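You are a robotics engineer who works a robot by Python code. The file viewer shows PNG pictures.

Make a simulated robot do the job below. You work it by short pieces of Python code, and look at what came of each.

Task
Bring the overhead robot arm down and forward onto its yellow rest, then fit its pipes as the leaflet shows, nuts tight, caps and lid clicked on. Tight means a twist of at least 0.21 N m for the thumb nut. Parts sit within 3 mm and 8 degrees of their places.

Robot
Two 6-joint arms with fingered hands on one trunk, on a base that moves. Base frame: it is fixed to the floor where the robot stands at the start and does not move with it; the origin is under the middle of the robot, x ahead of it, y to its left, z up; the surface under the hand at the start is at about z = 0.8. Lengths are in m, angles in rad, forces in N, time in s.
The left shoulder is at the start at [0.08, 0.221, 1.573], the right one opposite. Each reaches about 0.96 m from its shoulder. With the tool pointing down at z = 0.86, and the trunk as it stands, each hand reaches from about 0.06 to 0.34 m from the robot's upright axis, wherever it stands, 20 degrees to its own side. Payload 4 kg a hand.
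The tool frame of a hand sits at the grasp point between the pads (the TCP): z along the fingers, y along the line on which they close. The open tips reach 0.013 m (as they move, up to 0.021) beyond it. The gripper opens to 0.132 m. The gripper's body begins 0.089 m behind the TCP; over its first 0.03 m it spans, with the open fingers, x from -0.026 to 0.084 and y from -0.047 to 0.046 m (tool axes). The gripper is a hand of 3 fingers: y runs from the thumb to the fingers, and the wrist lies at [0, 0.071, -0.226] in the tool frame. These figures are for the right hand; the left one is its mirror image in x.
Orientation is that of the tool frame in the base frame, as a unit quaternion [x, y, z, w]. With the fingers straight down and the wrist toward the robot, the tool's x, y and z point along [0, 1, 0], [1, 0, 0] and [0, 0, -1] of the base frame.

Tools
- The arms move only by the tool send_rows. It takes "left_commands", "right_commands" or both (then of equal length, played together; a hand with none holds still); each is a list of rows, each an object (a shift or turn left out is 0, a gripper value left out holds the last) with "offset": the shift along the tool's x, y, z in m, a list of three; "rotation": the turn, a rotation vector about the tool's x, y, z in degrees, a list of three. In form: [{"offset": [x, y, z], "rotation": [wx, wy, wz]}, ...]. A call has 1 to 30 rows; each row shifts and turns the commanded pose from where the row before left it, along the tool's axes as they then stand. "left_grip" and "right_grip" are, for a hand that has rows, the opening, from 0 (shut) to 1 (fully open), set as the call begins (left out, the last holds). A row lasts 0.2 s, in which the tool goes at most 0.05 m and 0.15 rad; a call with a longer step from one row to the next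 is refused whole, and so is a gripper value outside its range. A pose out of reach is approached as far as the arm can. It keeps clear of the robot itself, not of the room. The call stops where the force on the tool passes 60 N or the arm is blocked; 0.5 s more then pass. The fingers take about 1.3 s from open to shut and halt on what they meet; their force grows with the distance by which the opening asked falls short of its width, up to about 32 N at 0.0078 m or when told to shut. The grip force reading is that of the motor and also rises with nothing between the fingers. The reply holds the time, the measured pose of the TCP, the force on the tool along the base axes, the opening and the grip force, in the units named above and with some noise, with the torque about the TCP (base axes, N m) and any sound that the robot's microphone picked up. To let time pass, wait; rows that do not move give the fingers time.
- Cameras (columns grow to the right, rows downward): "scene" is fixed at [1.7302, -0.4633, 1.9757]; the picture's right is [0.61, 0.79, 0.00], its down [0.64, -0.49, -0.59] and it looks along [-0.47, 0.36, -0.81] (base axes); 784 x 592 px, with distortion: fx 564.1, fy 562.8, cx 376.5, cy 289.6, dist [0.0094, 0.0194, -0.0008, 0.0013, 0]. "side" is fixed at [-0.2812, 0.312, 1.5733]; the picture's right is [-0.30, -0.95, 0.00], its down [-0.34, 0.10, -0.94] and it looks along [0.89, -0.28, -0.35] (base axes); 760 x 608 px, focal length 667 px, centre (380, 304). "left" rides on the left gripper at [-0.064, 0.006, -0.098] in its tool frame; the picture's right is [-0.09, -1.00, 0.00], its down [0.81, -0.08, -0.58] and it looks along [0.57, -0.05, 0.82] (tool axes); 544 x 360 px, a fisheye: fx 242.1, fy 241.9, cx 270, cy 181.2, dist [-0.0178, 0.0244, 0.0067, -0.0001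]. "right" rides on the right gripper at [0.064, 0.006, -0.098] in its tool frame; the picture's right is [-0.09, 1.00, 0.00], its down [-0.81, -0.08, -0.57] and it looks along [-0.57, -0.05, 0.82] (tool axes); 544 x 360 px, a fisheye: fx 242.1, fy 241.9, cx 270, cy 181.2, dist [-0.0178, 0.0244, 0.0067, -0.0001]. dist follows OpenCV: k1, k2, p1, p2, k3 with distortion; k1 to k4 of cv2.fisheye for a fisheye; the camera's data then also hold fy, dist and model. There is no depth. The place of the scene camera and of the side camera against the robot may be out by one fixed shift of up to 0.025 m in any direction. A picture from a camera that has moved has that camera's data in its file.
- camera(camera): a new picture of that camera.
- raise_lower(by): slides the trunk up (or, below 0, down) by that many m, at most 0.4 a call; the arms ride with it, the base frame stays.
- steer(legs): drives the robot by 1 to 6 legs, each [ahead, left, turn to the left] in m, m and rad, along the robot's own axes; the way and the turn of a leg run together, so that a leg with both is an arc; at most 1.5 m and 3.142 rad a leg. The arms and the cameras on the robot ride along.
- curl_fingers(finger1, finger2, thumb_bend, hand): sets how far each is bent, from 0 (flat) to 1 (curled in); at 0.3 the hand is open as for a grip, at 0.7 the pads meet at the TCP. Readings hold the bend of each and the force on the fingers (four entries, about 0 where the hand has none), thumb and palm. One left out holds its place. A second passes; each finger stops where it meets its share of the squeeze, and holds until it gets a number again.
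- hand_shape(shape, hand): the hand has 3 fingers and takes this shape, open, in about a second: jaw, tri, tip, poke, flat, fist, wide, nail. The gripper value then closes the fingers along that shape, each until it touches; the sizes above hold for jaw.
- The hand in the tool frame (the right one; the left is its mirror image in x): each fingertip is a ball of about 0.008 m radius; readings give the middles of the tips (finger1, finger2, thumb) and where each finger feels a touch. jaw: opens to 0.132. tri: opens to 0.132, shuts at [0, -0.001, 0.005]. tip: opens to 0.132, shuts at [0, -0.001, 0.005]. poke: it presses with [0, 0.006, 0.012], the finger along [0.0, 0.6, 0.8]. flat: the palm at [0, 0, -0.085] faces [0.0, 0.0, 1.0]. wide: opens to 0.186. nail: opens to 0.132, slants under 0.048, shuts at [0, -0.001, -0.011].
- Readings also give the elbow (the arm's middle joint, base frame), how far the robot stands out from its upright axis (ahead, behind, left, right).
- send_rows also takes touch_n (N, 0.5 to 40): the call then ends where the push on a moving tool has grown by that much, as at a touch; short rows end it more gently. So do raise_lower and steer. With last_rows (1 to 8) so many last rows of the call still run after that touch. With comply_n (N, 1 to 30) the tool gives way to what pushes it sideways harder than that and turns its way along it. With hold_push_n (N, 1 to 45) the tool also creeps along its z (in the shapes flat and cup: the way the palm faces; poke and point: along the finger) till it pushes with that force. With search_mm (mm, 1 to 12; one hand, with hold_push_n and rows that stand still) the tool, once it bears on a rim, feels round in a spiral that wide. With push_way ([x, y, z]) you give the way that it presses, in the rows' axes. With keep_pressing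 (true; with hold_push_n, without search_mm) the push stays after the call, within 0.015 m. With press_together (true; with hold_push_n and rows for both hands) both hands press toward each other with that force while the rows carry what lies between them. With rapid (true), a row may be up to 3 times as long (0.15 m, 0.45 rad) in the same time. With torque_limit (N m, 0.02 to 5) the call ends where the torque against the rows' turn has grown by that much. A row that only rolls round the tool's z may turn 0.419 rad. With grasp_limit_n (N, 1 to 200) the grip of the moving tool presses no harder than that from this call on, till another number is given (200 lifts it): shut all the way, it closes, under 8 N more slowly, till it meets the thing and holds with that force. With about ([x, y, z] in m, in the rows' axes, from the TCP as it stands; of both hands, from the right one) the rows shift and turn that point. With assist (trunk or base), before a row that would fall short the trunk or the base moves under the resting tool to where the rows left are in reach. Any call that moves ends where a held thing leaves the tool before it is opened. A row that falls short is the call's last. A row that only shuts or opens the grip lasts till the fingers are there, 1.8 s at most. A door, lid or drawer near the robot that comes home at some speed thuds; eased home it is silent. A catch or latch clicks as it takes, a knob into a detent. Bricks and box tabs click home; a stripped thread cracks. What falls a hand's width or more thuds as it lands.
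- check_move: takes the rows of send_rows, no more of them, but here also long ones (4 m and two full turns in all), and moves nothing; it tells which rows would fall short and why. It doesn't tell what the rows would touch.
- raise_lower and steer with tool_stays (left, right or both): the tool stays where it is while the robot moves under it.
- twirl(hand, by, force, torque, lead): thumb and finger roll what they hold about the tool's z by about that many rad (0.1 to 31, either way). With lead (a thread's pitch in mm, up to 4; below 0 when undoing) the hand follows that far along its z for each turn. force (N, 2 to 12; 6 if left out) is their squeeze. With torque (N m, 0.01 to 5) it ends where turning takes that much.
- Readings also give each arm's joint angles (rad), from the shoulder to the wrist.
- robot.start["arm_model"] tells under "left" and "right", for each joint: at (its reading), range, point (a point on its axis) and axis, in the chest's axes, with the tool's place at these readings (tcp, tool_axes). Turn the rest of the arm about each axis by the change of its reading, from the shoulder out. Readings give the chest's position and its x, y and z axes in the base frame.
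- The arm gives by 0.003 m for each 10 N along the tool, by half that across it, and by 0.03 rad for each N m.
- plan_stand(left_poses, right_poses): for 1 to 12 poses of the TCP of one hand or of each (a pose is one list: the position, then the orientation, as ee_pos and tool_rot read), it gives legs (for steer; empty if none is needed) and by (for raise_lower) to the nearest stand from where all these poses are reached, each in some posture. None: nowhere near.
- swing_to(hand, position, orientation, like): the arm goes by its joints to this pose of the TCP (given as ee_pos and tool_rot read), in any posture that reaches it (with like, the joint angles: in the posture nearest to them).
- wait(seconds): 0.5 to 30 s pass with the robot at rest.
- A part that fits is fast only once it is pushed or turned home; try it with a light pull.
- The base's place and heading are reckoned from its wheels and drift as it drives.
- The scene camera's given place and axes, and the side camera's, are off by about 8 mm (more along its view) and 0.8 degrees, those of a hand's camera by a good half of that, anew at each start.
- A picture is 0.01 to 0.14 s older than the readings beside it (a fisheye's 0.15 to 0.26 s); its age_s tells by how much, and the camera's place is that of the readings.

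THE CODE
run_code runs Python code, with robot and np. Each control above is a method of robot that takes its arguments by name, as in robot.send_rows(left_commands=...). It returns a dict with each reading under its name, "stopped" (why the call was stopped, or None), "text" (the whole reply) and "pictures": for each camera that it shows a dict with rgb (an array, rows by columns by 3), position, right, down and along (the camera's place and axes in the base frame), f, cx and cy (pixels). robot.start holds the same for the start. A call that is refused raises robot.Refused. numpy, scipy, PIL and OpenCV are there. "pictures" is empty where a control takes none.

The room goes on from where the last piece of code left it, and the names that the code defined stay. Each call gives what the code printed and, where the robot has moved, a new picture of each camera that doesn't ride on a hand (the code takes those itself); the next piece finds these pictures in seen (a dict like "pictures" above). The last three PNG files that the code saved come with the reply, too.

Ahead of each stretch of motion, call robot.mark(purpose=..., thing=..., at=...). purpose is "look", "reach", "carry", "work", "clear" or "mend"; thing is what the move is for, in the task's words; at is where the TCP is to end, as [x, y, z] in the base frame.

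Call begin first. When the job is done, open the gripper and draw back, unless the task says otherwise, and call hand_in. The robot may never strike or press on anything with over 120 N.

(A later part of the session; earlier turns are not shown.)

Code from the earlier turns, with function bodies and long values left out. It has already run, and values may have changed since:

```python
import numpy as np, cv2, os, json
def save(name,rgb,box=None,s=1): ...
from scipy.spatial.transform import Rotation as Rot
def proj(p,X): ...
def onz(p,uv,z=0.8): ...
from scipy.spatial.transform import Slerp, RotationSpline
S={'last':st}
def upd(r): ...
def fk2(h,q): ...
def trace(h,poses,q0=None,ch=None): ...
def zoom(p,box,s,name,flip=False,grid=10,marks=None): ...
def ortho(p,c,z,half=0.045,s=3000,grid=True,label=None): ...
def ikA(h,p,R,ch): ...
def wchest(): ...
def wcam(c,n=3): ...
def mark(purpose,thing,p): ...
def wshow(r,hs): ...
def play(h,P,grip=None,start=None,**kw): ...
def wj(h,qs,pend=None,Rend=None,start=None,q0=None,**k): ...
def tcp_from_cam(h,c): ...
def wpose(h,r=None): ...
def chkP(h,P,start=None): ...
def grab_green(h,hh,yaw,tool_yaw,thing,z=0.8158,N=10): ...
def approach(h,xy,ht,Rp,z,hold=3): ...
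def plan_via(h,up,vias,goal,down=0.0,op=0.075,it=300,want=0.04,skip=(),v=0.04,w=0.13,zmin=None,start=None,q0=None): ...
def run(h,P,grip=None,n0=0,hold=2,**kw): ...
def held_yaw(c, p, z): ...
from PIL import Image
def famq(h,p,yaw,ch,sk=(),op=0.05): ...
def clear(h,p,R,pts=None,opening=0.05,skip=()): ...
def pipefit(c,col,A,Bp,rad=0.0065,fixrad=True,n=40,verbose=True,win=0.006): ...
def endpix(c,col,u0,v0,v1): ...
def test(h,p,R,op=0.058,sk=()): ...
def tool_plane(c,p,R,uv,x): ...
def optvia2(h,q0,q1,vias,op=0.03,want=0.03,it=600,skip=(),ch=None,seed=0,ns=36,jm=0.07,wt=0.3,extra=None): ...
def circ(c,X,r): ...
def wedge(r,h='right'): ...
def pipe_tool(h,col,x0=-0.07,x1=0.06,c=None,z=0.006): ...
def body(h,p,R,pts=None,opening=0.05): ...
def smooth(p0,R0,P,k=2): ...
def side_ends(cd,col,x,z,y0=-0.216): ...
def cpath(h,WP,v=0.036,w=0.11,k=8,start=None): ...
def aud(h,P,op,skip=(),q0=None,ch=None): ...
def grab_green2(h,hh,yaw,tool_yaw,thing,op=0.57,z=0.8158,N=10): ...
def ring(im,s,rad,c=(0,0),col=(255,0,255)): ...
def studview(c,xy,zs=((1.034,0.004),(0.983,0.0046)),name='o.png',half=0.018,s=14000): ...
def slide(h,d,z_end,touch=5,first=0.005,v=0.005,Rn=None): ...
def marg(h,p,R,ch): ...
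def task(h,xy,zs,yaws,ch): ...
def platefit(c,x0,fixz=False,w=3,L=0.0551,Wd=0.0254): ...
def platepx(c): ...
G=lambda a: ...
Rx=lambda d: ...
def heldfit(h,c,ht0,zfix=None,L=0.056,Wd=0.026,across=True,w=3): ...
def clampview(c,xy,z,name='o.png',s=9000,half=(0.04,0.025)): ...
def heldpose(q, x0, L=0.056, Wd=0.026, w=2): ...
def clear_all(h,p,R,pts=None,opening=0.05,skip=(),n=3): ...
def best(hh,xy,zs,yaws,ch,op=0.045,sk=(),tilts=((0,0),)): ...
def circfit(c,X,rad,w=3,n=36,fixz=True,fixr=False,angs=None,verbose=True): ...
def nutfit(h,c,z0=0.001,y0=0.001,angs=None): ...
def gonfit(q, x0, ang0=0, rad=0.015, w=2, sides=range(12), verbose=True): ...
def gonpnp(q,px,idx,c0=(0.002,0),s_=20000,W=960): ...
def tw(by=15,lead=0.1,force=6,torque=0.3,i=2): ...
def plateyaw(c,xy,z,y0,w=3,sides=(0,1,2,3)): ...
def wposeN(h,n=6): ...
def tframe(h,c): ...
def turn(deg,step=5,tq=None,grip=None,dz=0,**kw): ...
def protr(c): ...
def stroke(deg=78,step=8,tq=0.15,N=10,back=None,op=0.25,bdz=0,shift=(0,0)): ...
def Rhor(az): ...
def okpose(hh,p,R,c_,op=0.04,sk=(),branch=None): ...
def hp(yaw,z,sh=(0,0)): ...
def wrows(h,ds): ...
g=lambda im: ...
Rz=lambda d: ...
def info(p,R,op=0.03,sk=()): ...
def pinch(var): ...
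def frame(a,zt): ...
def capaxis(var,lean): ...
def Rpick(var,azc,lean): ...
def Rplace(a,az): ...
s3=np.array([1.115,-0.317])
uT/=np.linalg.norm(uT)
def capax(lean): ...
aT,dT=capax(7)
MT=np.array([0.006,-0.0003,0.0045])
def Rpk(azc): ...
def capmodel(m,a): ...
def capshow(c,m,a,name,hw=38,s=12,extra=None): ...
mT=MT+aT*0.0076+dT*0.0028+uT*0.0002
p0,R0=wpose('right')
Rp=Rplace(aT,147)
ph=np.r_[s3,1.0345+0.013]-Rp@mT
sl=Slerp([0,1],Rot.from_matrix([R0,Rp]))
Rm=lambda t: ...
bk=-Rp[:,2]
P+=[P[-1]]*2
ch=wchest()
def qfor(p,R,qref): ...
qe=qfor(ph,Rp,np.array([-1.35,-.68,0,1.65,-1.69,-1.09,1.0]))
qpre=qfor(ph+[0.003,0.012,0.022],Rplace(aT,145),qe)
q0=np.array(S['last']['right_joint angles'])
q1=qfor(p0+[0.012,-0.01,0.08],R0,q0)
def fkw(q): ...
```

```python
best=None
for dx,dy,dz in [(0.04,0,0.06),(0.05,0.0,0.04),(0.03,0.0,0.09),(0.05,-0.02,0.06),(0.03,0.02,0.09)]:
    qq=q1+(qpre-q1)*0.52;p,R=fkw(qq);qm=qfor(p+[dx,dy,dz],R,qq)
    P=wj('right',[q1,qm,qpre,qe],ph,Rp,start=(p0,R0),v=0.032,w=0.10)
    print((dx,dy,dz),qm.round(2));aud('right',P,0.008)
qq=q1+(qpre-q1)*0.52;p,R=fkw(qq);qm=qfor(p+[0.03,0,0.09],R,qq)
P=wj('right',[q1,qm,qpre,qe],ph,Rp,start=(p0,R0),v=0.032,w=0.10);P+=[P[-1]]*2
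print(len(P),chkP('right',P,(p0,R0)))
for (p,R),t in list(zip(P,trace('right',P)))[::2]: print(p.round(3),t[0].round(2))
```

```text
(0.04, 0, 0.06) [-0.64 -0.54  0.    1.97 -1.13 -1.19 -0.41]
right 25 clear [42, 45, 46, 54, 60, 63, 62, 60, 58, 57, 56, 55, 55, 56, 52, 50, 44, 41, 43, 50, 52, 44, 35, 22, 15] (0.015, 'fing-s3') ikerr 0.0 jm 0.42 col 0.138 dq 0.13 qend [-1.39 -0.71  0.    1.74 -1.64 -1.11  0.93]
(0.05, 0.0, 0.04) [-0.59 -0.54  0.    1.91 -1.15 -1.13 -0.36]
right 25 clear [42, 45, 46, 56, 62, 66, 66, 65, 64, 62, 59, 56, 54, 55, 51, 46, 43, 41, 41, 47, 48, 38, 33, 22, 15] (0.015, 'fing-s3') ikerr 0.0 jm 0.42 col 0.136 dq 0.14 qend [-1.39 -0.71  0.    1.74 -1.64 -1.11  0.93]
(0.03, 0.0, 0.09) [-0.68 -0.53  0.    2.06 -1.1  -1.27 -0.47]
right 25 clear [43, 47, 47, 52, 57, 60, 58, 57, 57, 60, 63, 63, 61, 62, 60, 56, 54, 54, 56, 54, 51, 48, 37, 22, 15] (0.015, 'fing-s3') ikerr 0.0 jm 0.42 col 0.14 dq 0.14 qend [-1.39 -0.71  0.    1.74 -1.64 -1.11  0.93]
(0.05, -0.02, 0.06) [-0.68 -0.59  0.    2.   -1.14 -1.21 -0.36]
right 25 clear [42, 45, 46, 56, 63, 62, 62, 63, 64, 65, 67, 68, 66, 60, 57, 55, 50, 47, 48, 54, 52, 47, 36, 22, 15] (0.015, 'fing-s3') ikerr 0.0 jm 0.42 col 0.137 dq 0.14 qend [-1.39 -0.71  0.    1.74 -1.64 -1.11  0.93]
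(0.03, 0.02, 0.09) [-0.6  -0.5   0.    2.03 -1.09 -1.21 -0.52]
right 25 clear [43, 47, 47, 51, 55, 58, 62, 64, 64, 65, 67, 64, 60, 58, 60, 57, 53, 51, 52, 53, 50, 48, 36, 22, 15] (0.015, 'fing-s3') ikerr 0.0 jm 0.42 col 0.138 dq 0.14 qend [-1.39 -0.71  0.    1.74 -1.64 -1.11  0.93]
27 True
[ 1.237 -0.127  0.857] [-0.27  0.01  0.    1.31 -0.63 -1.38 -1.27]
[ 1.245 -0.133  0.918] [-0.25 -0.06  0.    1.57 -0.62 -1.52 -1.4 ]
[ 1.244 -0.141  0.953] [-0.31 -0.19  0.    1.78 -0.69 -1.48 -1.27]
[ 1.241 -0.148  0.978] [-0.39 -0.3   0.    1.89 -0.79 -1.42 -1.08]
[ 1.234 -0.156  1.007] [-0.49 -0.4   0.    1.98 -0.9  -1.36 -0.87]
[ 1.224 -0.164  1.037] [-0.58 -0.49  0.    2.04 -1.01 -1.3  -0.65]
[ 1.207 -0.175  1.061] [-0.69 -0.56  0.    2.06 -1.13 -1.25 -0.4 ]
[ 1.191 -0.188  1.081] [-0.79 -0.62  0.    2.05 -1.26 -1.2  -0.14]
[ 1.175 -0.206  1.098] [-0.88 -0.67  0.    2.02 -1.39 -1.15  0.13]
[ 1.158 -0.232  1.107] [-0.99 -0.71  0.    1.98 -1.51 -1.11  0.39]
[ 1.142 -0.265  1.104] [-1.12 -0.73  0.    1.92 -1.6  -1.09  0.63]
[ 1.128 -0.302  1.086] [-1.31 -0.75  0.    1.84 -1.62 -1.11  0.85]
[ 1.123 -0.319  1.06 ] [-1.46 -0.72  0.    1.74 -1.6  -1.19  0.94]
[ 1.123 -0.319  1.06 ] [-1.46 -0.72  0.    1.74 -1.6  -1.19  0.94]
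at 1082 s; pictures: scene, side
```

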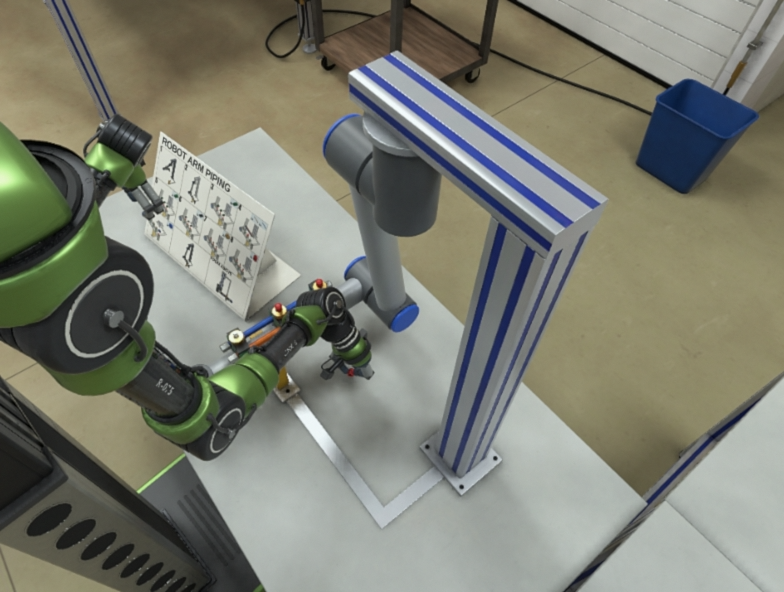

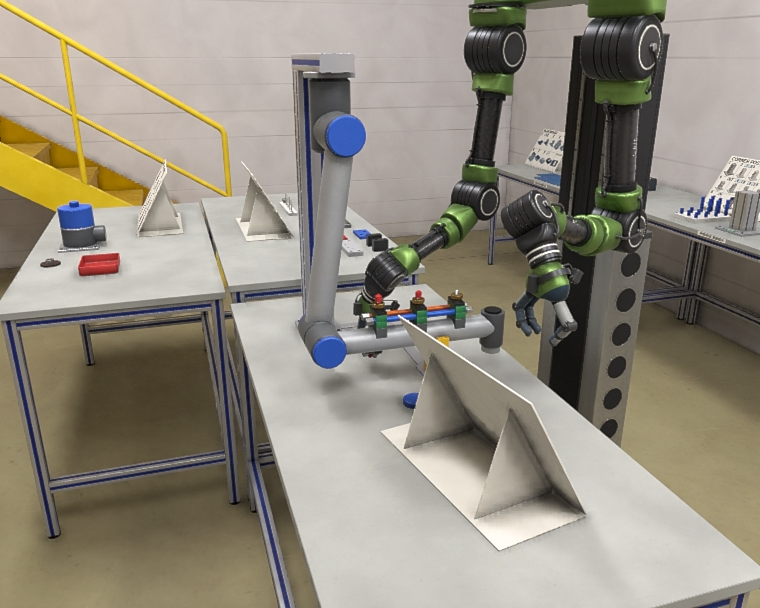

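```python
mark('carry','red cap',ph-[0,0,0.022])
r=play('right',P,start=(p0,R0))
c=wcam('right',8);q=tframe('right',c);print(r['right_fingertips']);save('a.png',c['rgb'],s=2)
p,R=tcp_from_cam('right',c);print(p+R@mT,R@aT)
def cir(cx,rd,n=24): return np.array([np.array(cx)+rd*np.array([np.cos(t),np.sin(t),0]) for t in np.linspace(0,2*np.pi,n,endpoint=False)])
def capmodel(m,a):
    a=a/np.linalg.norm(a);e1=np.cross(a,[0.3,0.2,0.9]);e1/=np.linalg.norm(e1);e2=np.cross(a,e1);X=[]
    for d,rd in ((0,0.0072),(0,0.0044),(0.0096,0.0073),(0.0158,0.0038)):
        X+=[m-a*d+rd*(e1*np.cos(t)+e2*np.sin(t)) for t in np.linspace(0,2*np.pi,28,endpoint=False)]
    return np.array(X)
ex=np.r_[cir(np.r_[s3,1.0345],0.004),cir(np.r_[s3,1.0205],0.0147,48)]
u=proj(c,np.r_[s3,1.036]);cc=dict(c);cc['rgb']=g(c['rgb'])
zoom(cc,(u[0]-55,u[1]-55,u[0]+55,u[1]+55),9,'c.png',grid=10,flip=True,marks=proj(c,np.r_[capmodel(p+R@mT,R@aT),ex]))
cs=wcam('side',8);zoom(cs,(435,265,485,315),14,'b.png',grid=0)
```

```text
t 1084.4 stopped: stopped in row 9 (right hand): the held thing left the tool; the commanded pose is now the measured one base [ 1.1251 -0.6051  1.6848] chest z 1.5794
right p [ 1.2411 -0.149   0.9815] z [-0.121  0.451 -0.884] yaw -165.6 F [0.7, -0.6, -0.3] M [-0.01, 0.03, 0.01] w 0.0 g 7.0 ff [0.1, 0.0, 0.0, 0.0, 0.1, 0.0] q [-0.433, -0.309, 0.0, 1.909, -0.808, -1.431, -1.044]
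   heard : thud
   stopped in row 9 (right hand) : the held thing left the tool; the commanded pose is now the measured one
[[0.0117, 0.0046, 0.0059], [-0.0116, 0.0044, 0.0046], [-0.0008, -0.0062, 0.0049]]
[ 1.2465 -0.1566  0.9697] [ 0.6105 -0.7264 -0.3156]
at 1085 s; pictures: scene, side, a.png, c.png, b.png
```

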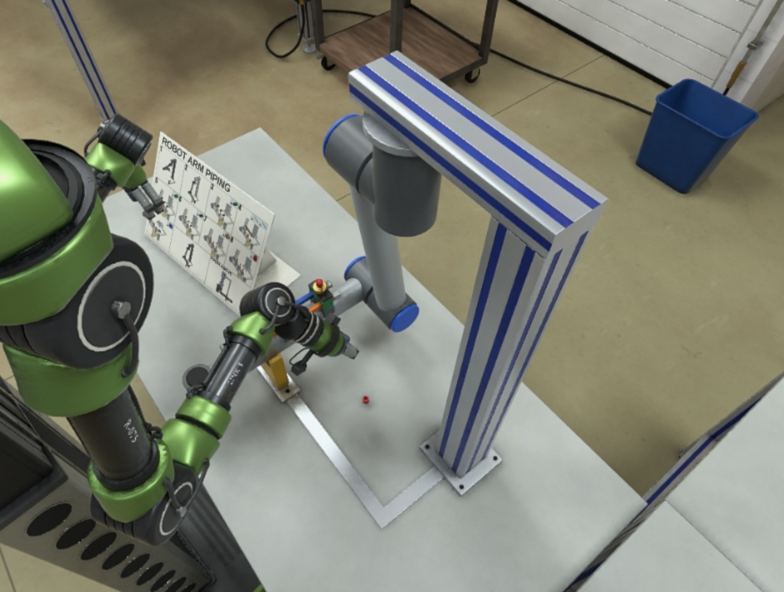

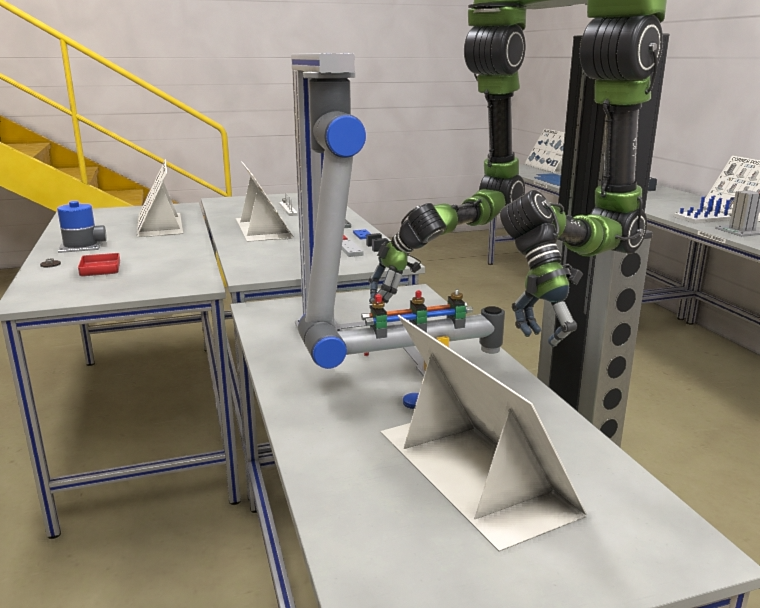

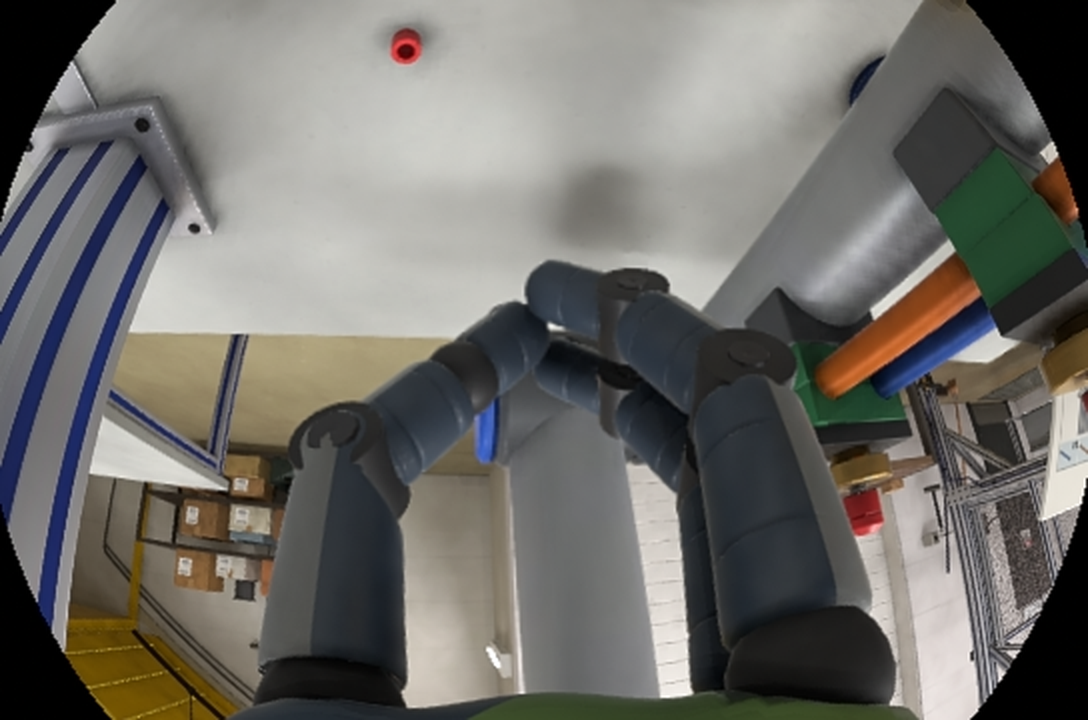

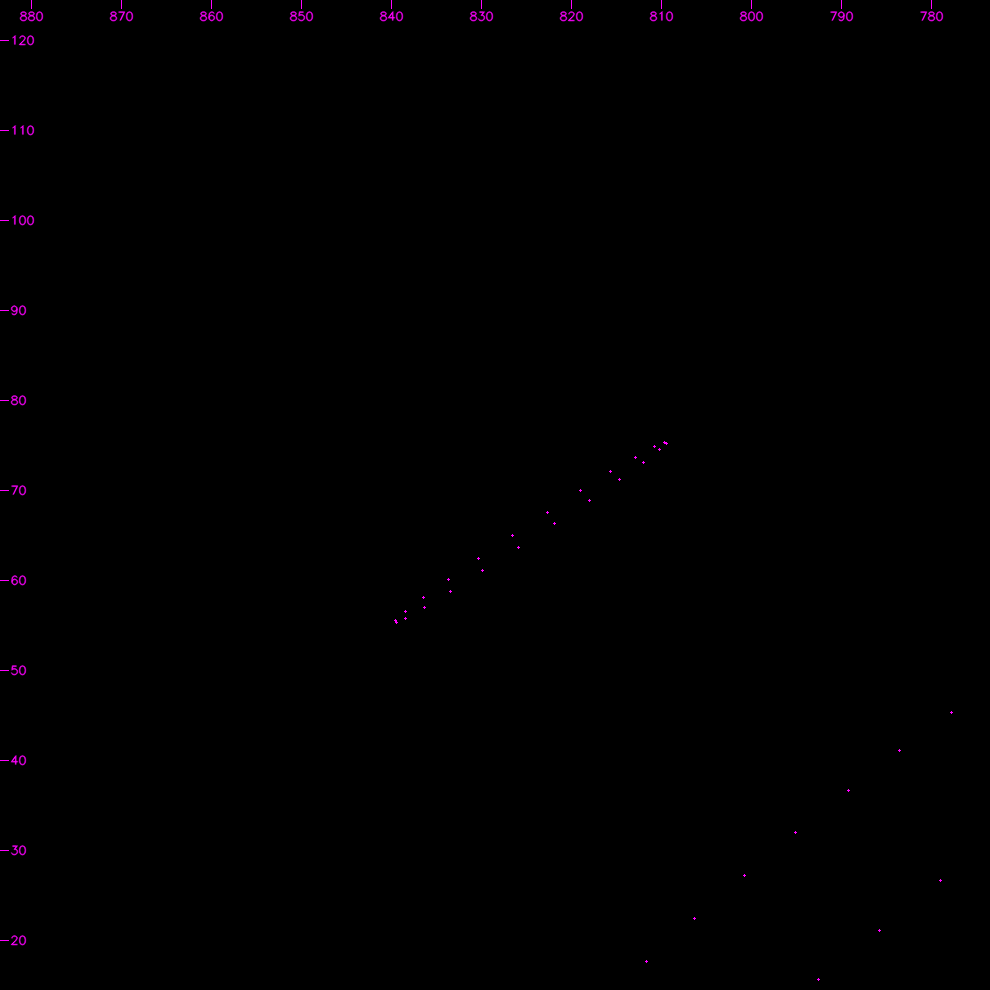

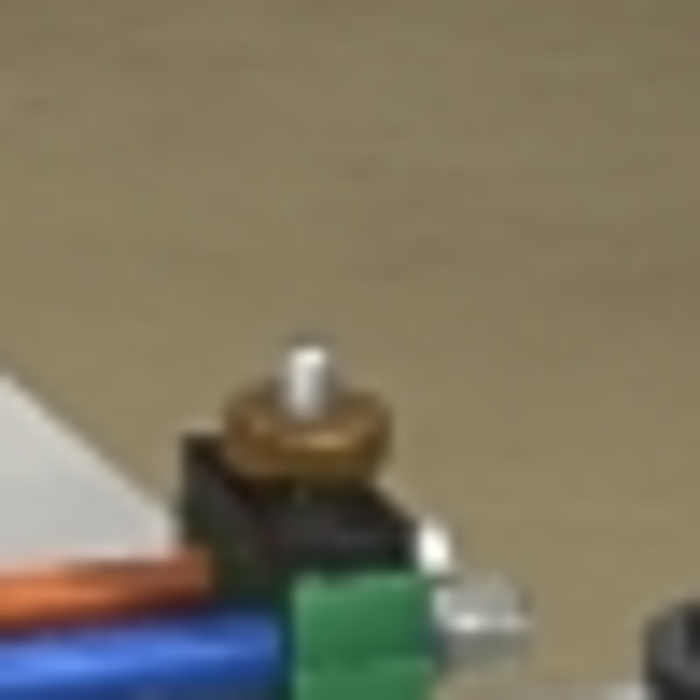

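```python
X=onz(c,(405/2,47/2),0.8165);print(X)
studview(c,X[:2],((0.8165,0.0073),(0.8005,0.0038)),'o.png',half=0.02,s=11000)
sc=wcam('scene',8);Image.fromarray(ortho(sc,X[:2],0.809,0.03,8000)).save('b.png')
cl=wcam('left',6);save('a.png',cl['rgb'],s=2)
ci=X[:2]
# variant 2: pinch with finger 2 and thumb, mouth toward -x of the tool
u2=np.array([-0.44,0.897,0.035]);u2/=np.linalg.norm(u2)
a2=np.cross([0,0,1.],u2);a2/=np.linalg.norm(a2);d2=np.cross(u2,a2);print(a2,d2)
M2=np.array([-0.006,0,0.0045])
def R2(azm,th):
    h=np.array([np.cos(np.radians(azm)),np.sin(np.radians(azm)),0]);t=np.radians(th);dn=np.array([0,0,-1.])
    return frame(h*np.cos(t)+dn*np.sin(t),dn*np.cos(t)-h*np.sin(t))@frame(a2,d2).T
for azm in range(250,345,15):
    o=[]
    for th_ in (0,30,62):
        R=R2(azm,th_);p=np.r_[ci+0.012*np.array([np.cos(np.radians(azm)),np.sin(np.radians(azm))]),0.8125]-R@M2
        o.append([(x[0],float(x[1]),float(x[2]),x[3]) for x in info(p,R,0.01) if x[0][5]<0])
    print(azm)
    for x in o: print('    ',x)
```

```text
[ 1.2985 -0.145   0.8165]
[-0.8978 -0.4404  0.    ] [ 0.0154 -0.0314  0.9994]
250
     [([0.17, 0.06, 0.0, 1.13, 0.67, -1.38, 1.22], 0.62, 0.225, (0.05, 'cam-elbow'))]
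     [([0.03, -0.23, 0.0, 1.38, 0.63, -0.84, 1.04], 0.92, 0.128, (0.065, 'hand-table'))]
     [([-0.24, -0.29, 0.0, 1.13, 2.34, -0.08, -0.83], 0.52, 0.128, (0.022, 'hand-table'))]
265
     [([0.16, 0.1, 0.0, 1.08, 0.6, -1.51, 1.02], 0.5, 0.241, (0.046, 'cam-elbow'))]
     [([0.14, -0.21, 0.0, 1.36, 0.67, -1.05, 0.71], 0.94, 0.131, (0.065, 'hand-table'))]
     [([0.1, -0.31, 0.0, 1.14, 1.47, -0.51, -0.35], 0.85, 0.104, (0.022, 'hand-table'))]
280
     [([0.14, 0.14, 0.0, 1.02, 0.5, -1.62, 0.83], 0.39, 0.255, (0.048, 'cam-elbow'))]
     [([0.23, -0.17, 0.0, 1.33, 0.64, -1.25, 0.44], 0.76, 0.144, (0.065, 'hand-table'))]
     [([0.39, -0.25, 0.0, 1.11, 1.19, -0.92, -0.48], 0.9, 0.112, (0.022, 'hand-table'))]
295
     [([0.11, 0.18, 0.0, 0.98, 0.39, -1.7, 0.63], 0.3, 0.267, (0.056, 'cam-elbow'))]
     [([0.29, -0.11, 0.0, 1.27, 0.57, -1.42, 0.19], 0.58, 0.166, (0.065, 'hand-table'))]
     [([0.56, -0.15, 0.0, 1.02, 0.99, -1.22, -0.63], 0.79, 0.151, (0.022, 'hand-table'))]
310
     [([0.08, 0.21, 0.0, 0.94, 0.27, -1.76, 0.42], 0.25, 0.276, (0.068, 'cam-elbow'))]
     [([0.31, -0.03, 0.0, 1.19, 0.48, -1.55, -0.04], 0.45, 0.193, (0.065, 'hand-table'))]
     [([0.62, -0.01, 0.0, 0.87, 0.82, -1.41, -0.79], 0.6, 0.204, (0.022, 'hand-table'))]
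325
     [([0.05, 0.23, 0.0, 0.91, 0.13, -1.79, 0.21], 0.21, 0.281, (0.056, 'wrist-upper'))]
     [([0.32, 0.05, 0.0, 1.1, 0.36, -1.64, -0.27], 0.37, 0.224, (0.044, 'wrist-post'))]
     [([0.61, 0.18, 0.0, 0.63, 0.67, -1.49, -0.97], 0.51, 0.273, (0.022, 'hand-table'))]
340
     [([0.01, 0.23, 0.0, 0.9, -0.01, -1.8, 0.0], 0.2, 0.282, (0.043, 'wrist-upper'))]
     [([0.3, 0.13, 0.0, 0.99, 0.24, -1.69, -0.49], 0.32, 0.255, (0.027, 'wrist-post'))]
     []
at 1085 s; pictures: o.png, b.png, a.png
```

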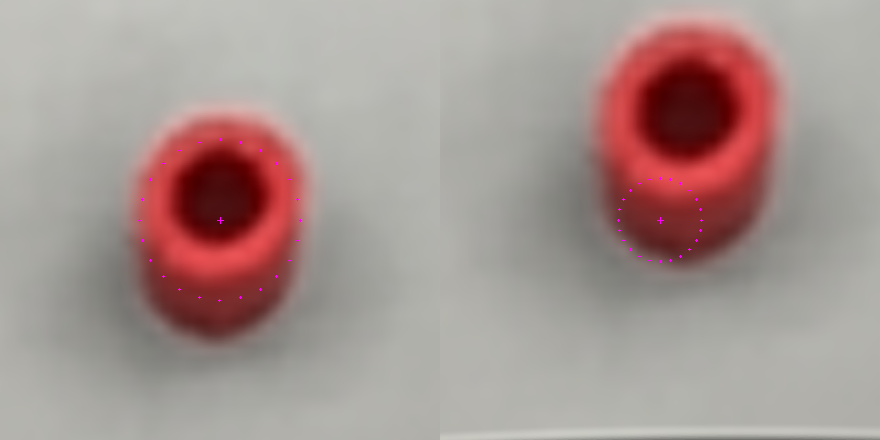

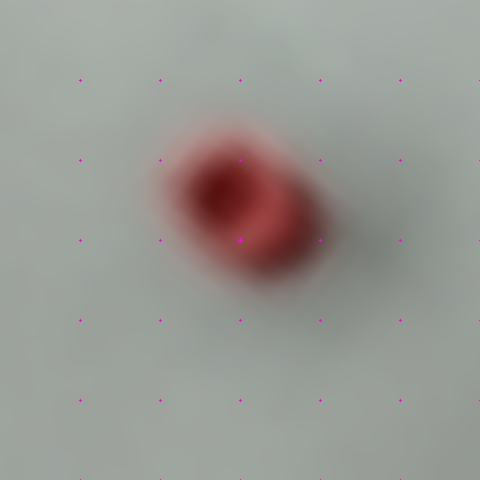

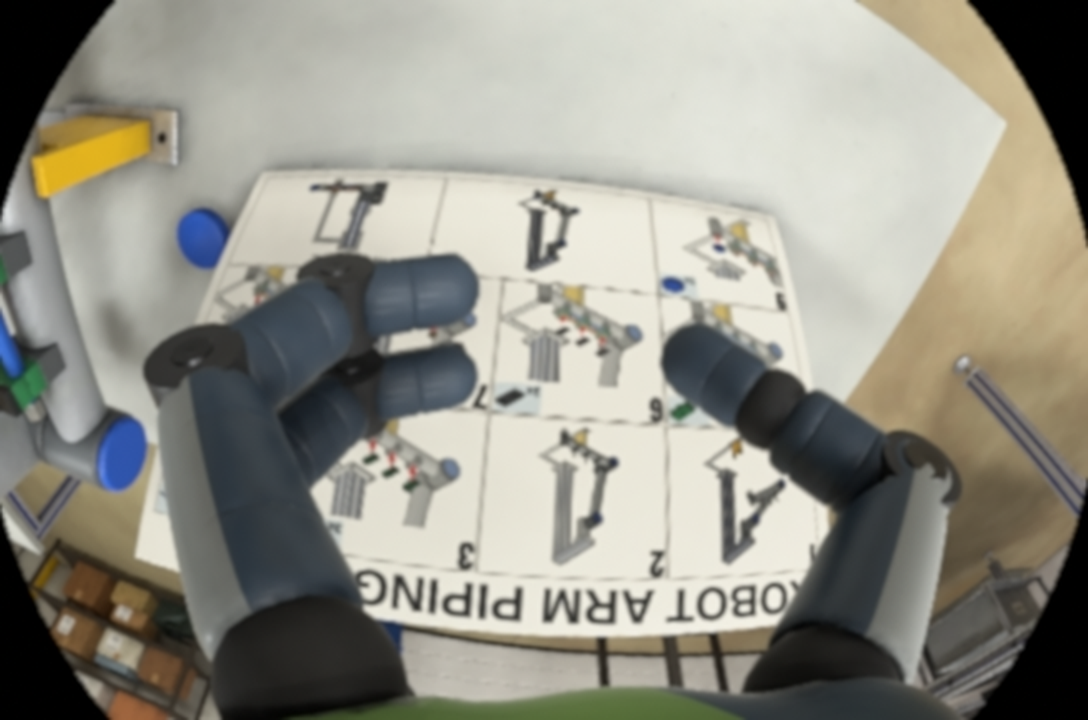

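```python
ci=np.array([1.2988,-0.1425]);AZM=290
p0,R0=wpose('right');Rg=R2(AZM,0);ph=np.r_[ci,0.848]
P=cpath('right',[((1.275,-0.15,0.95),150),((1.297,-0.145,0.895),80),(ph+[0,0,0.012],Rg),(ph,Rg)],v=0.035,w=0.125,k=8);P+=[P[-1]]*2
aud('right',P,0.03);print(len(P),chkP('right',P,(p0,R0)))
```

```text
right 26 clear [54, 58, 62, 64, 66, 50, 29, 12, 5, 1, 0, 1, 5, 10, 17, 26, 34, 43, 51, 59, 64, 56, 49, 45, 45, 45] (0.0, 'wrist-upper') ikerr 0.0655 jm 0.0 col 0.14 dq 0.12 qend [ 0.12  0.15  0.    1.11  0.44 -1.77  0.74]
CHECK: right hand would fall short: row 8, 9, 10, 11, 12, 13, 14, 15, 16, 17, 18, 20 (row 8: joint 5 at its end (1 is at the shoulder); short by 0.004 m and 0.122 rad; another posture of the arm reaches the last pose; with assist the robot looks for a place from which the rows are in reach)
right fingertips at the last pose, as now bent (base frame): [[1.282, -0.13, 0.844], [1.3, -0.147, 0.844], [1.285, -0.145, 0.845]]
26 False
at 1085 s; pictures: scene, side
```

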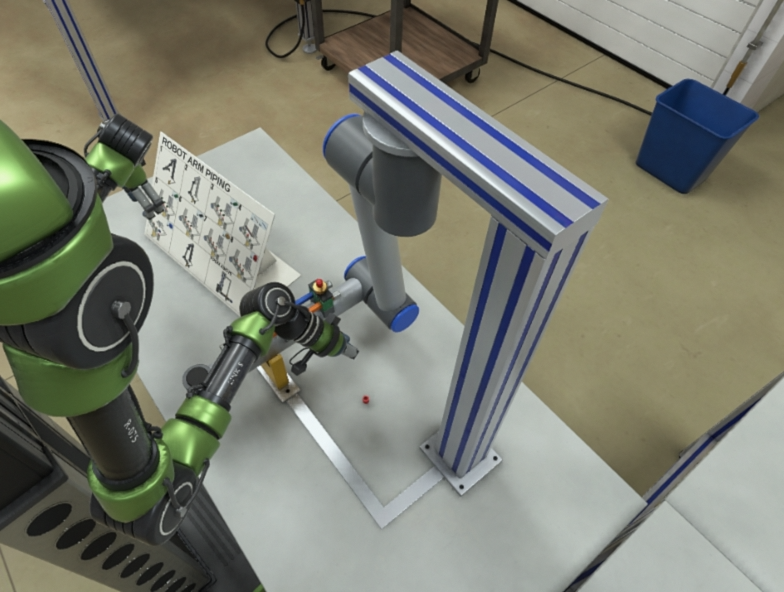

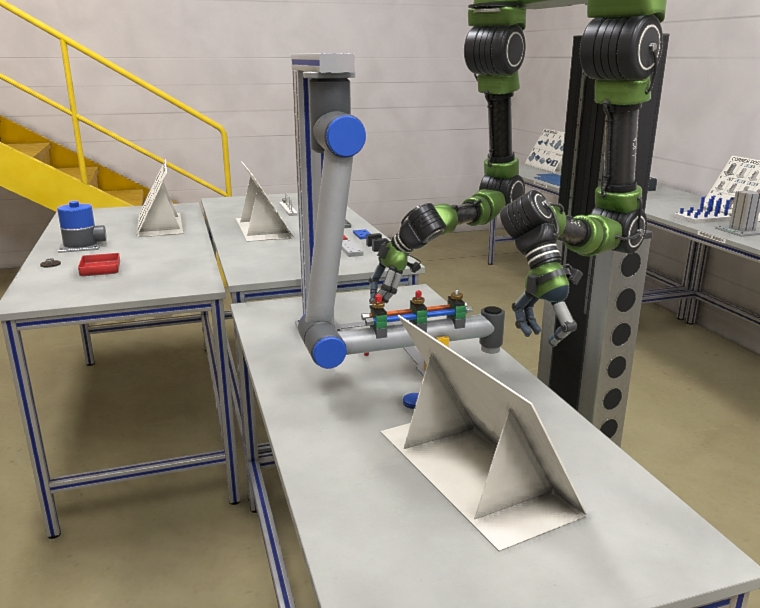

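```python
ch=wchest();q0=np.array(S['last']['right_joint angles'])
qe=qfor(ph,Rg,np.array([0.12,0.15,0,1.11,0.44,-1.77,0.74]));qpre=qfor(ph+[0,-0.003,0.025],R2(AZM+8,4),qe);print(qe.round(2),qpre.round(2))
P=wj('right',[qpre,qe],ph,Rg,start=(p0,R0),v=0.035,w=0.125);P+=[P[-1]]*2
aud('right',P,0.03);print(len(P),chkP('right',P,(p0,R0)))
for (p,R),t in list(zip(P,trace('right',P)))[::3]: print(p.round(3),R[:,2].round(2),t[0].round(2))
```

```text
[ 0.12  0.15  0.    1.12  0.44 -1.78  0.74] [ 0.12  0.08  0.    1.28  0.4  -1.87  0.62]
right 26 clear [54, 57, 60, 64, 69, 74, 78, 82, 78, 75, 72, 70, 70, 71, 73, 78, 83, 81, 80, 79, 77, 65, 51, 45, 45, 45] (0.045, 'cam-elbow') ikerr 0.0 jm 0.14 col 0.133 dq 0.1 qend [ 0.12  0.15  0.    1.11  0.44 -1.77  0.74]
26 True
[ 1.243 -0.15   0.98 ] [-0.13  0.45 -0.88] [-0.39 -0.31  0.    1.9  -0.77 -1.44 -1.03]
[ 1.254 -0.153  0.969] [-0.16  0.45 -0.88] [-0.29 -0.29  0.    1.89 -0.6  -1.55 -0.84]
[ 1.263 -0.155  0.959] [-0.17  0.46 -0.87] [-0.2  -0.26  0.    1.87 -0.43 -1.64 -0.65]
[ 1.272 -0.153  0.947] [-0.16  0.45 -0.88] [-0.11 -0.23  0.    1.82 -0.25 -1.73 -0.43]
[ 1.281 -0.149  0.933] [-0.13  0.43 -0.89] [-0.02 -0.18  0.    1.75 -0.07 -1.8  -0.2 ]
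[ 1.291 -0.144  0.915] [-0.09  0.37 -0.93] [ 0.06 -0.11  0.    1.64  0.11 -1.84  0.06]
[ 1.298 -0.141  0.894] [-0.04  0.25 -0.97] [ 0.12 -0.03  0.    1.48  0.27 -1.86  0.33]
[ 1.299 -0.145  0.87 ] [ 0.    0.06 -1.  ] [ 0.15  0.08  0.    1.27  0.4  -1.87  0.63]
[ 1.299 -0.143  0.848] [ 0.03  0.01 -1.  ] [ 0.14  0.13  0.    1.13  0.43 -1.78  0.73]
at 1085 s; pictures: scene, side
```

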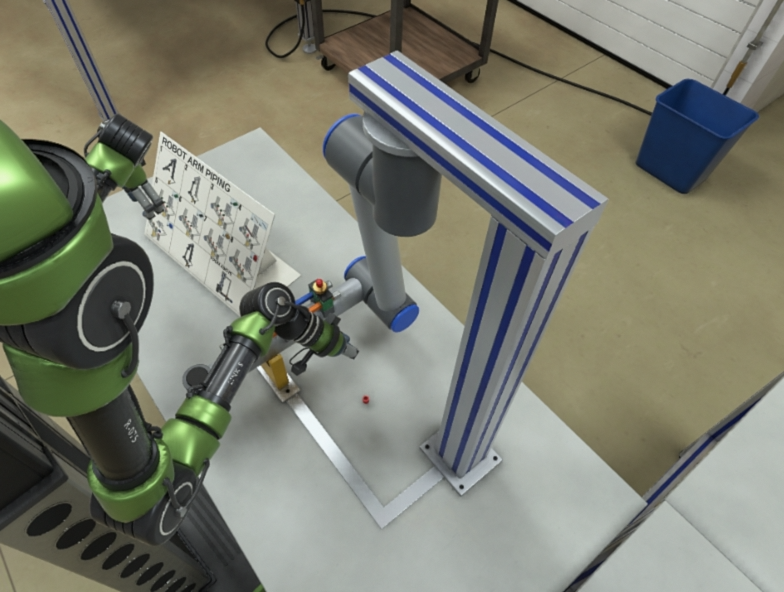

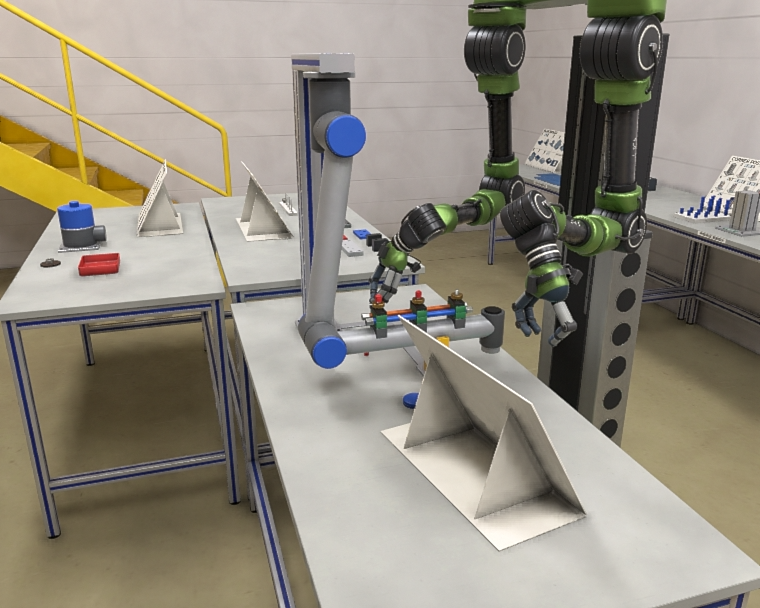

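```python
mark('mend','red cap that fell',np.r_[ci,0.815])
r=play('right',P,grip=0.2,start=(p0,R0))
c=wcam('right',6);print(r['right_fingertips'])
studview(c,ci,((0.8165,0.0073),(0.8005,0.0038)),'o.png',half=0.02,s=11000)
```

```text
t 1090.0 stopped: None base [ 1.1251 -0.605   1.6848] chest z 1.5795
right p [ 1.2988 -0.1439  0.8483] z [ 0.034  0.014 -0.999] yaw 46.4 F [0.5, 0.4, 0.1] M [-0.02, 0.01, 0.01] w 0.0259 g 0.1 ff [0.0, 0.1, 0.0, 0.1, 0.0, 0.0] q [0.119, 0.124, 0.0, 1.155, 0.438, -1.78, 0.744]
   left_mean force : [0.38, 0.38, -0.25]
   right_mean force : [-0.55, 0.34, -0.28]
[[0.012, 0.0204, 0.0048], [-0.0122, 0.0214, 0.0055], [-0.0002, -0.0218, 0.0037]]
at 1090 s; pictures: scene, side, o.png
```

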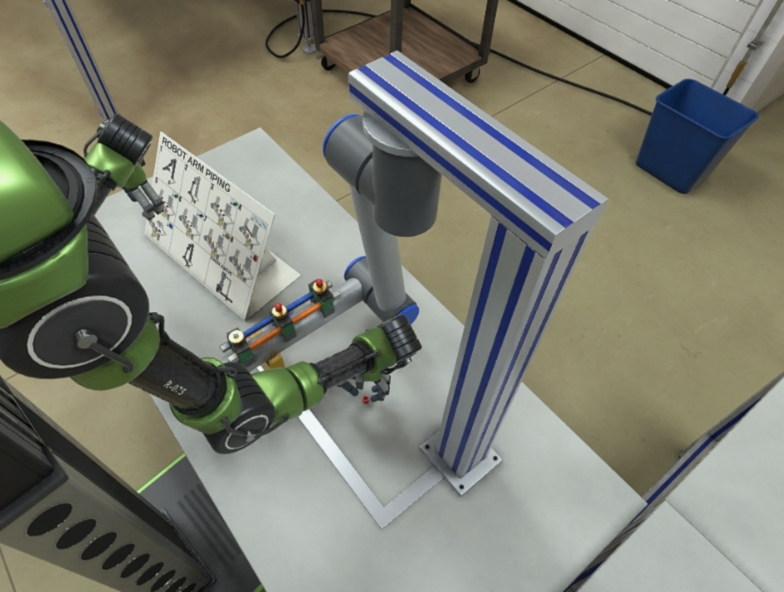

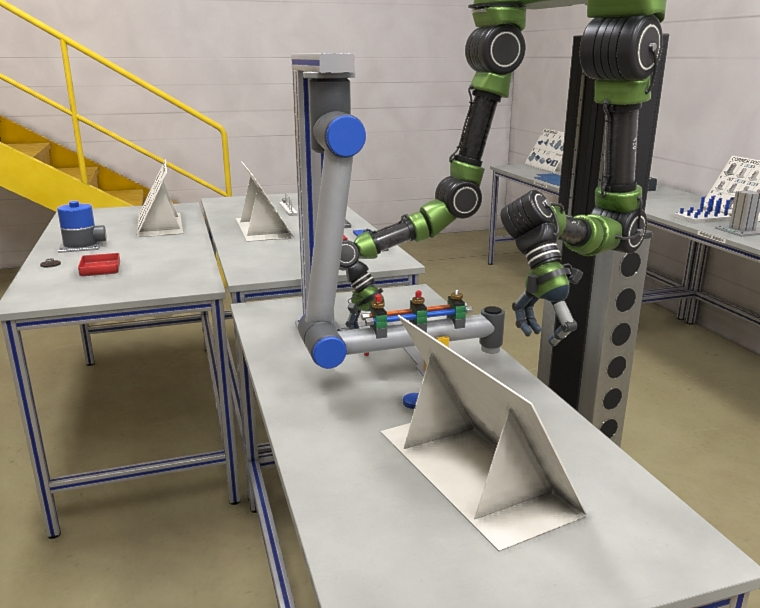

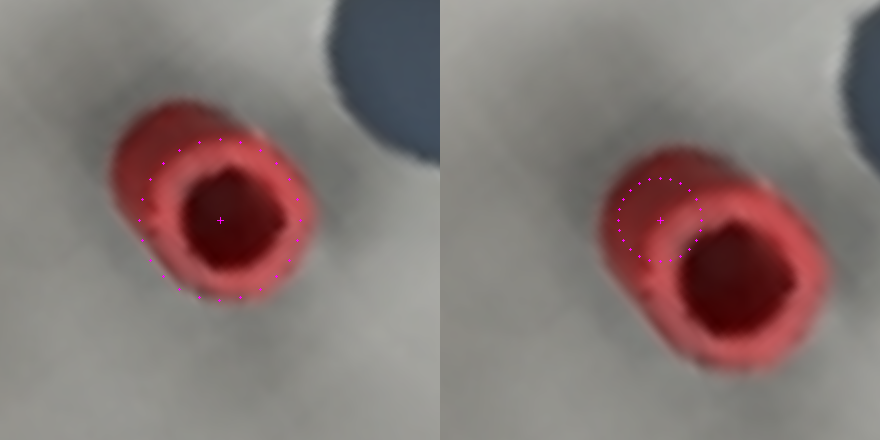

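```python
ci=np.array([1.2999,-0.1425])
p0,R0=tcp_from_cam('right',c)
t=np.r_[ci,0.8105]-Rg@np.array([0,0.002,0.005])
P=[(np.r_[t[:2],z],Rg) for z in (0.841,0.831,0.824,0.8195,0.817,0.8158)];P+=[P[-1]]
r=play('right',P,start=(p0,R0),touch_n=3)
c=wcam('right');q=tframe('right',c);print(r['right_fingertips'])
studview(q,(0,0),((-0.001,0.0073),(0.015,0.004)),'o.png',half=0.026,s=9000)
```

```text
t 1092.2 stopped: None base [ 1.1251 -0.605   1.6848] chest z 1.5795
right p [ 1.2979 -0.1449  0.8151] z [ 0.035  0.012 -0.999] yaw 45.8 F [-0.2, 0.3, 0.5] M [-0.02, -0.01, 0.02] w 0.0259 g 0.0 ff [0.0, 0.1, 0.0, 0.0, 0.1, 0.0] q [0.117, 0.173, 0.0, 0.988, 0.435, -1.67, 0.702]
[[0.012, 0.0204, 0.0048], [-0.0122, 0.0214, 0.0055], [-0.0002, -0.0218, 0.0037]]
at 1092 s; pictures: scene, side, o.png
```

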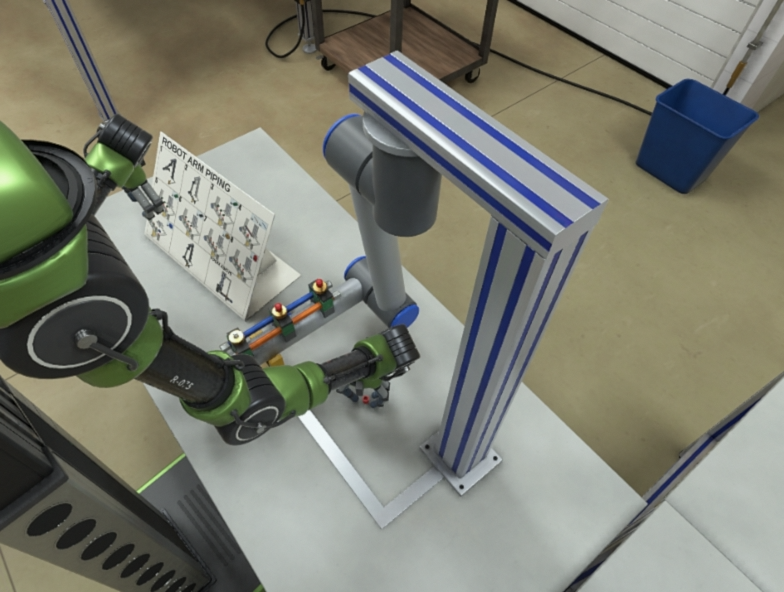

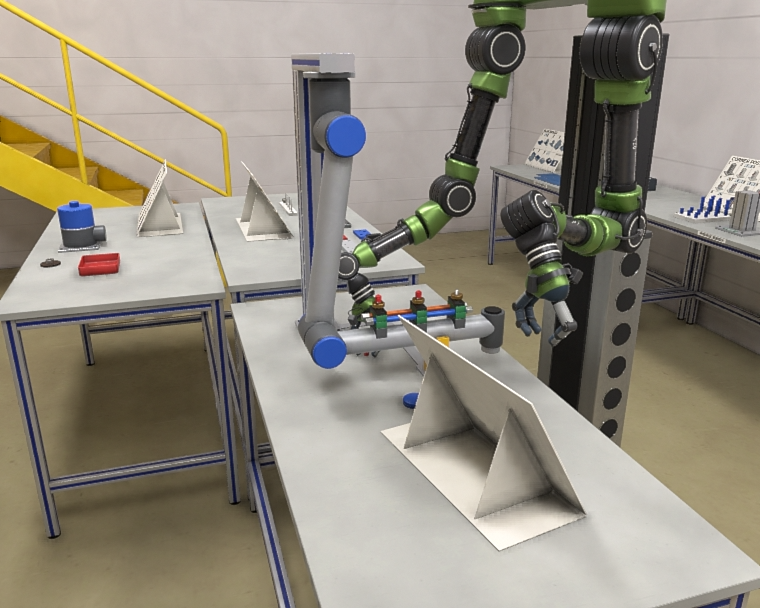

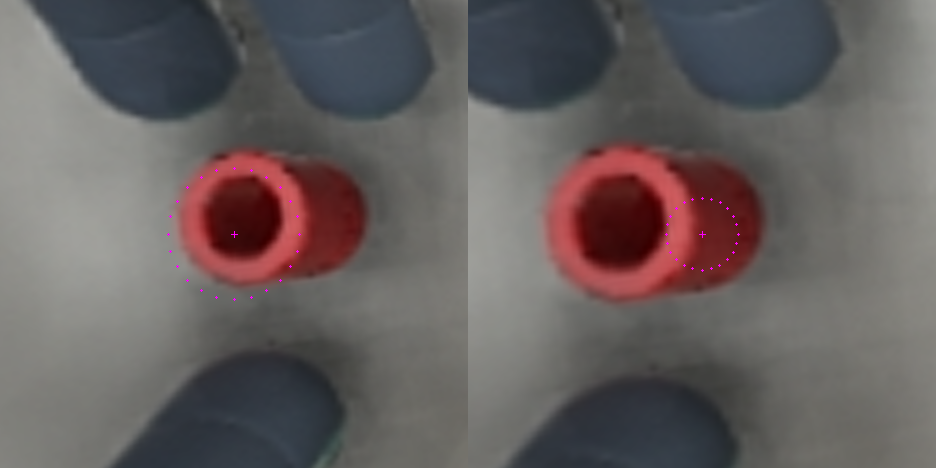

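```python
r=upd(robot.send_rows(right_commands=[{'offset':[0.0005,0,0.0004]},{},{},{},{}],right_grip=0,grasp_limit_n=8));wshow(r,['right'])
c=wcam('right');q=tframe('right',c);print(r['right_fingertips'])
studview(q,(0,0),((-0.001,0.0073),(0.015,0.004)),'o.png',half=0.026,s=9000)
def lowpts(R,yf,yt,ref):
    pts={'f2':((-0.012,yf,0.005),0.008),'f1':((0.012,yf,0.005),0.008),'th':((0,yt,0.0038),0.008),'n2':((-0.017,yf,0.0155),0),'nt':((-0.005,yt,0.0148),0),
     'tD':((0,yt-0.017,-0.011),0.0095),'tP':((0,-0.045+0.6*(yt+0.008),-0.038),0.012),'tM':((0,-0.04,-0.08),0.015),'fD':((-0.012,yf+0.017,-0.01),0.0095),'fP':((-0.012,0.04+0.6*(yf-0.008),-0.045),0.012),'body':((0,0,-0.10),0.042)}
    return {k:round(float((R@(np.array(a)-ref))[2]-b)*1000,1) for k,(a,b) in pts.items()}
G=np.array([0,0.002,0.005])
for th_ in (62,66,70):
    R=R2(AZM,th_);print(th_,lowpts(R,0.0085,-0.011,G));print('   open',lowpts(R,0.016,-0.017,G))
```

```text
t 1094.0 stopped: None base [ 1.1251 -0.605   1.6848] chest z 1.5795
right p [ 1.2966 -0.1432  0.8156] z [ 0.035  0.014 -0.999] yaw 45.8 F [-0.1, 0.0, 0.0] M [0.0, 0.0, 0.02] w 0.0053 g 7.8 ff [3.9, 4.4, 0.1, 0.1, 7.5, 0.1] q [0.117, 0.176, 0.0, 0.981, 0.435, -1.667, 0.7]
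   left_mean force : [0.05, 0.0, 0.03]
   right_mean force : [-0.19, -0.15, 0.26]
   right_touch : [[0.0062, 0.0071, 0.005], [-0.0071, 0.0069, 0.0052], [0.0003, -0.0033, 0.0036]]
[[0.0122, 0.0108, 0.0045], [-0.0114, 0.0106, 0.0049], [0.0001, -0.0103, 0.0031]]
62 {'f2': -14.8, 'f1': 4.0, 'th': -12.7, 'n2': -15.7, 'nt': -13.8, 'tD': -14.1, 'tP': -11.5, 'tM': 7.9, 'fD': -2.4, 'fP': 17.5, 'body': 6.5}
   open {'f2': -11.8, 'f1': 7.1, 'th': -15.1, 'n2': -12.6, 'nt': -16.2, 'tD': -16.5, 'tP': -13.0, 'tM': 7.9, 'fD': 0.6, 'fP': 19.3, 'body': 6.5}
66 {'f2': -15.1, 'f1': 4.5, 'th': -12.9, 'n2': -15.4, 'nt': -13.4, 'tD': -15.4, 'tP': -14.8, 'tM': 2.1, 'fD': -3.4, 'fP': 14.5, 'body': -0.1}
   open {'f2': -12.0, 'f1': 7.6, 'th': -15.4, 'n2': -12.3, 'nt': -15.9, 'tD': -17.9, 'tP': -16.3, 'tM': 2.1, 'fD': -0.3, 'fP': 16.3, 'body': -0.1}
70 {'f2': -15.3, 'f1': 4.8, 'th': -13.1, 'n2': -15.1, 'nt': -13.1, 'tD': -16.8, 'tP': -18.0, 'tM': -3.8, 'fD': -4.5, 'fP': 11.3, 'body': -7.0}
   open {'f2': -12.1, 'f1': 8.0, 'th': -15.7, 'n2': -11.9, 'nt': -15.6, 'tD': -19.3, 'tP': -19.6, 'tM': -3.8, 'fD': -1.3, 'fP': 13.2, 'body': -7.0}
at 1094 s; pictures: scene, side, o.png
```

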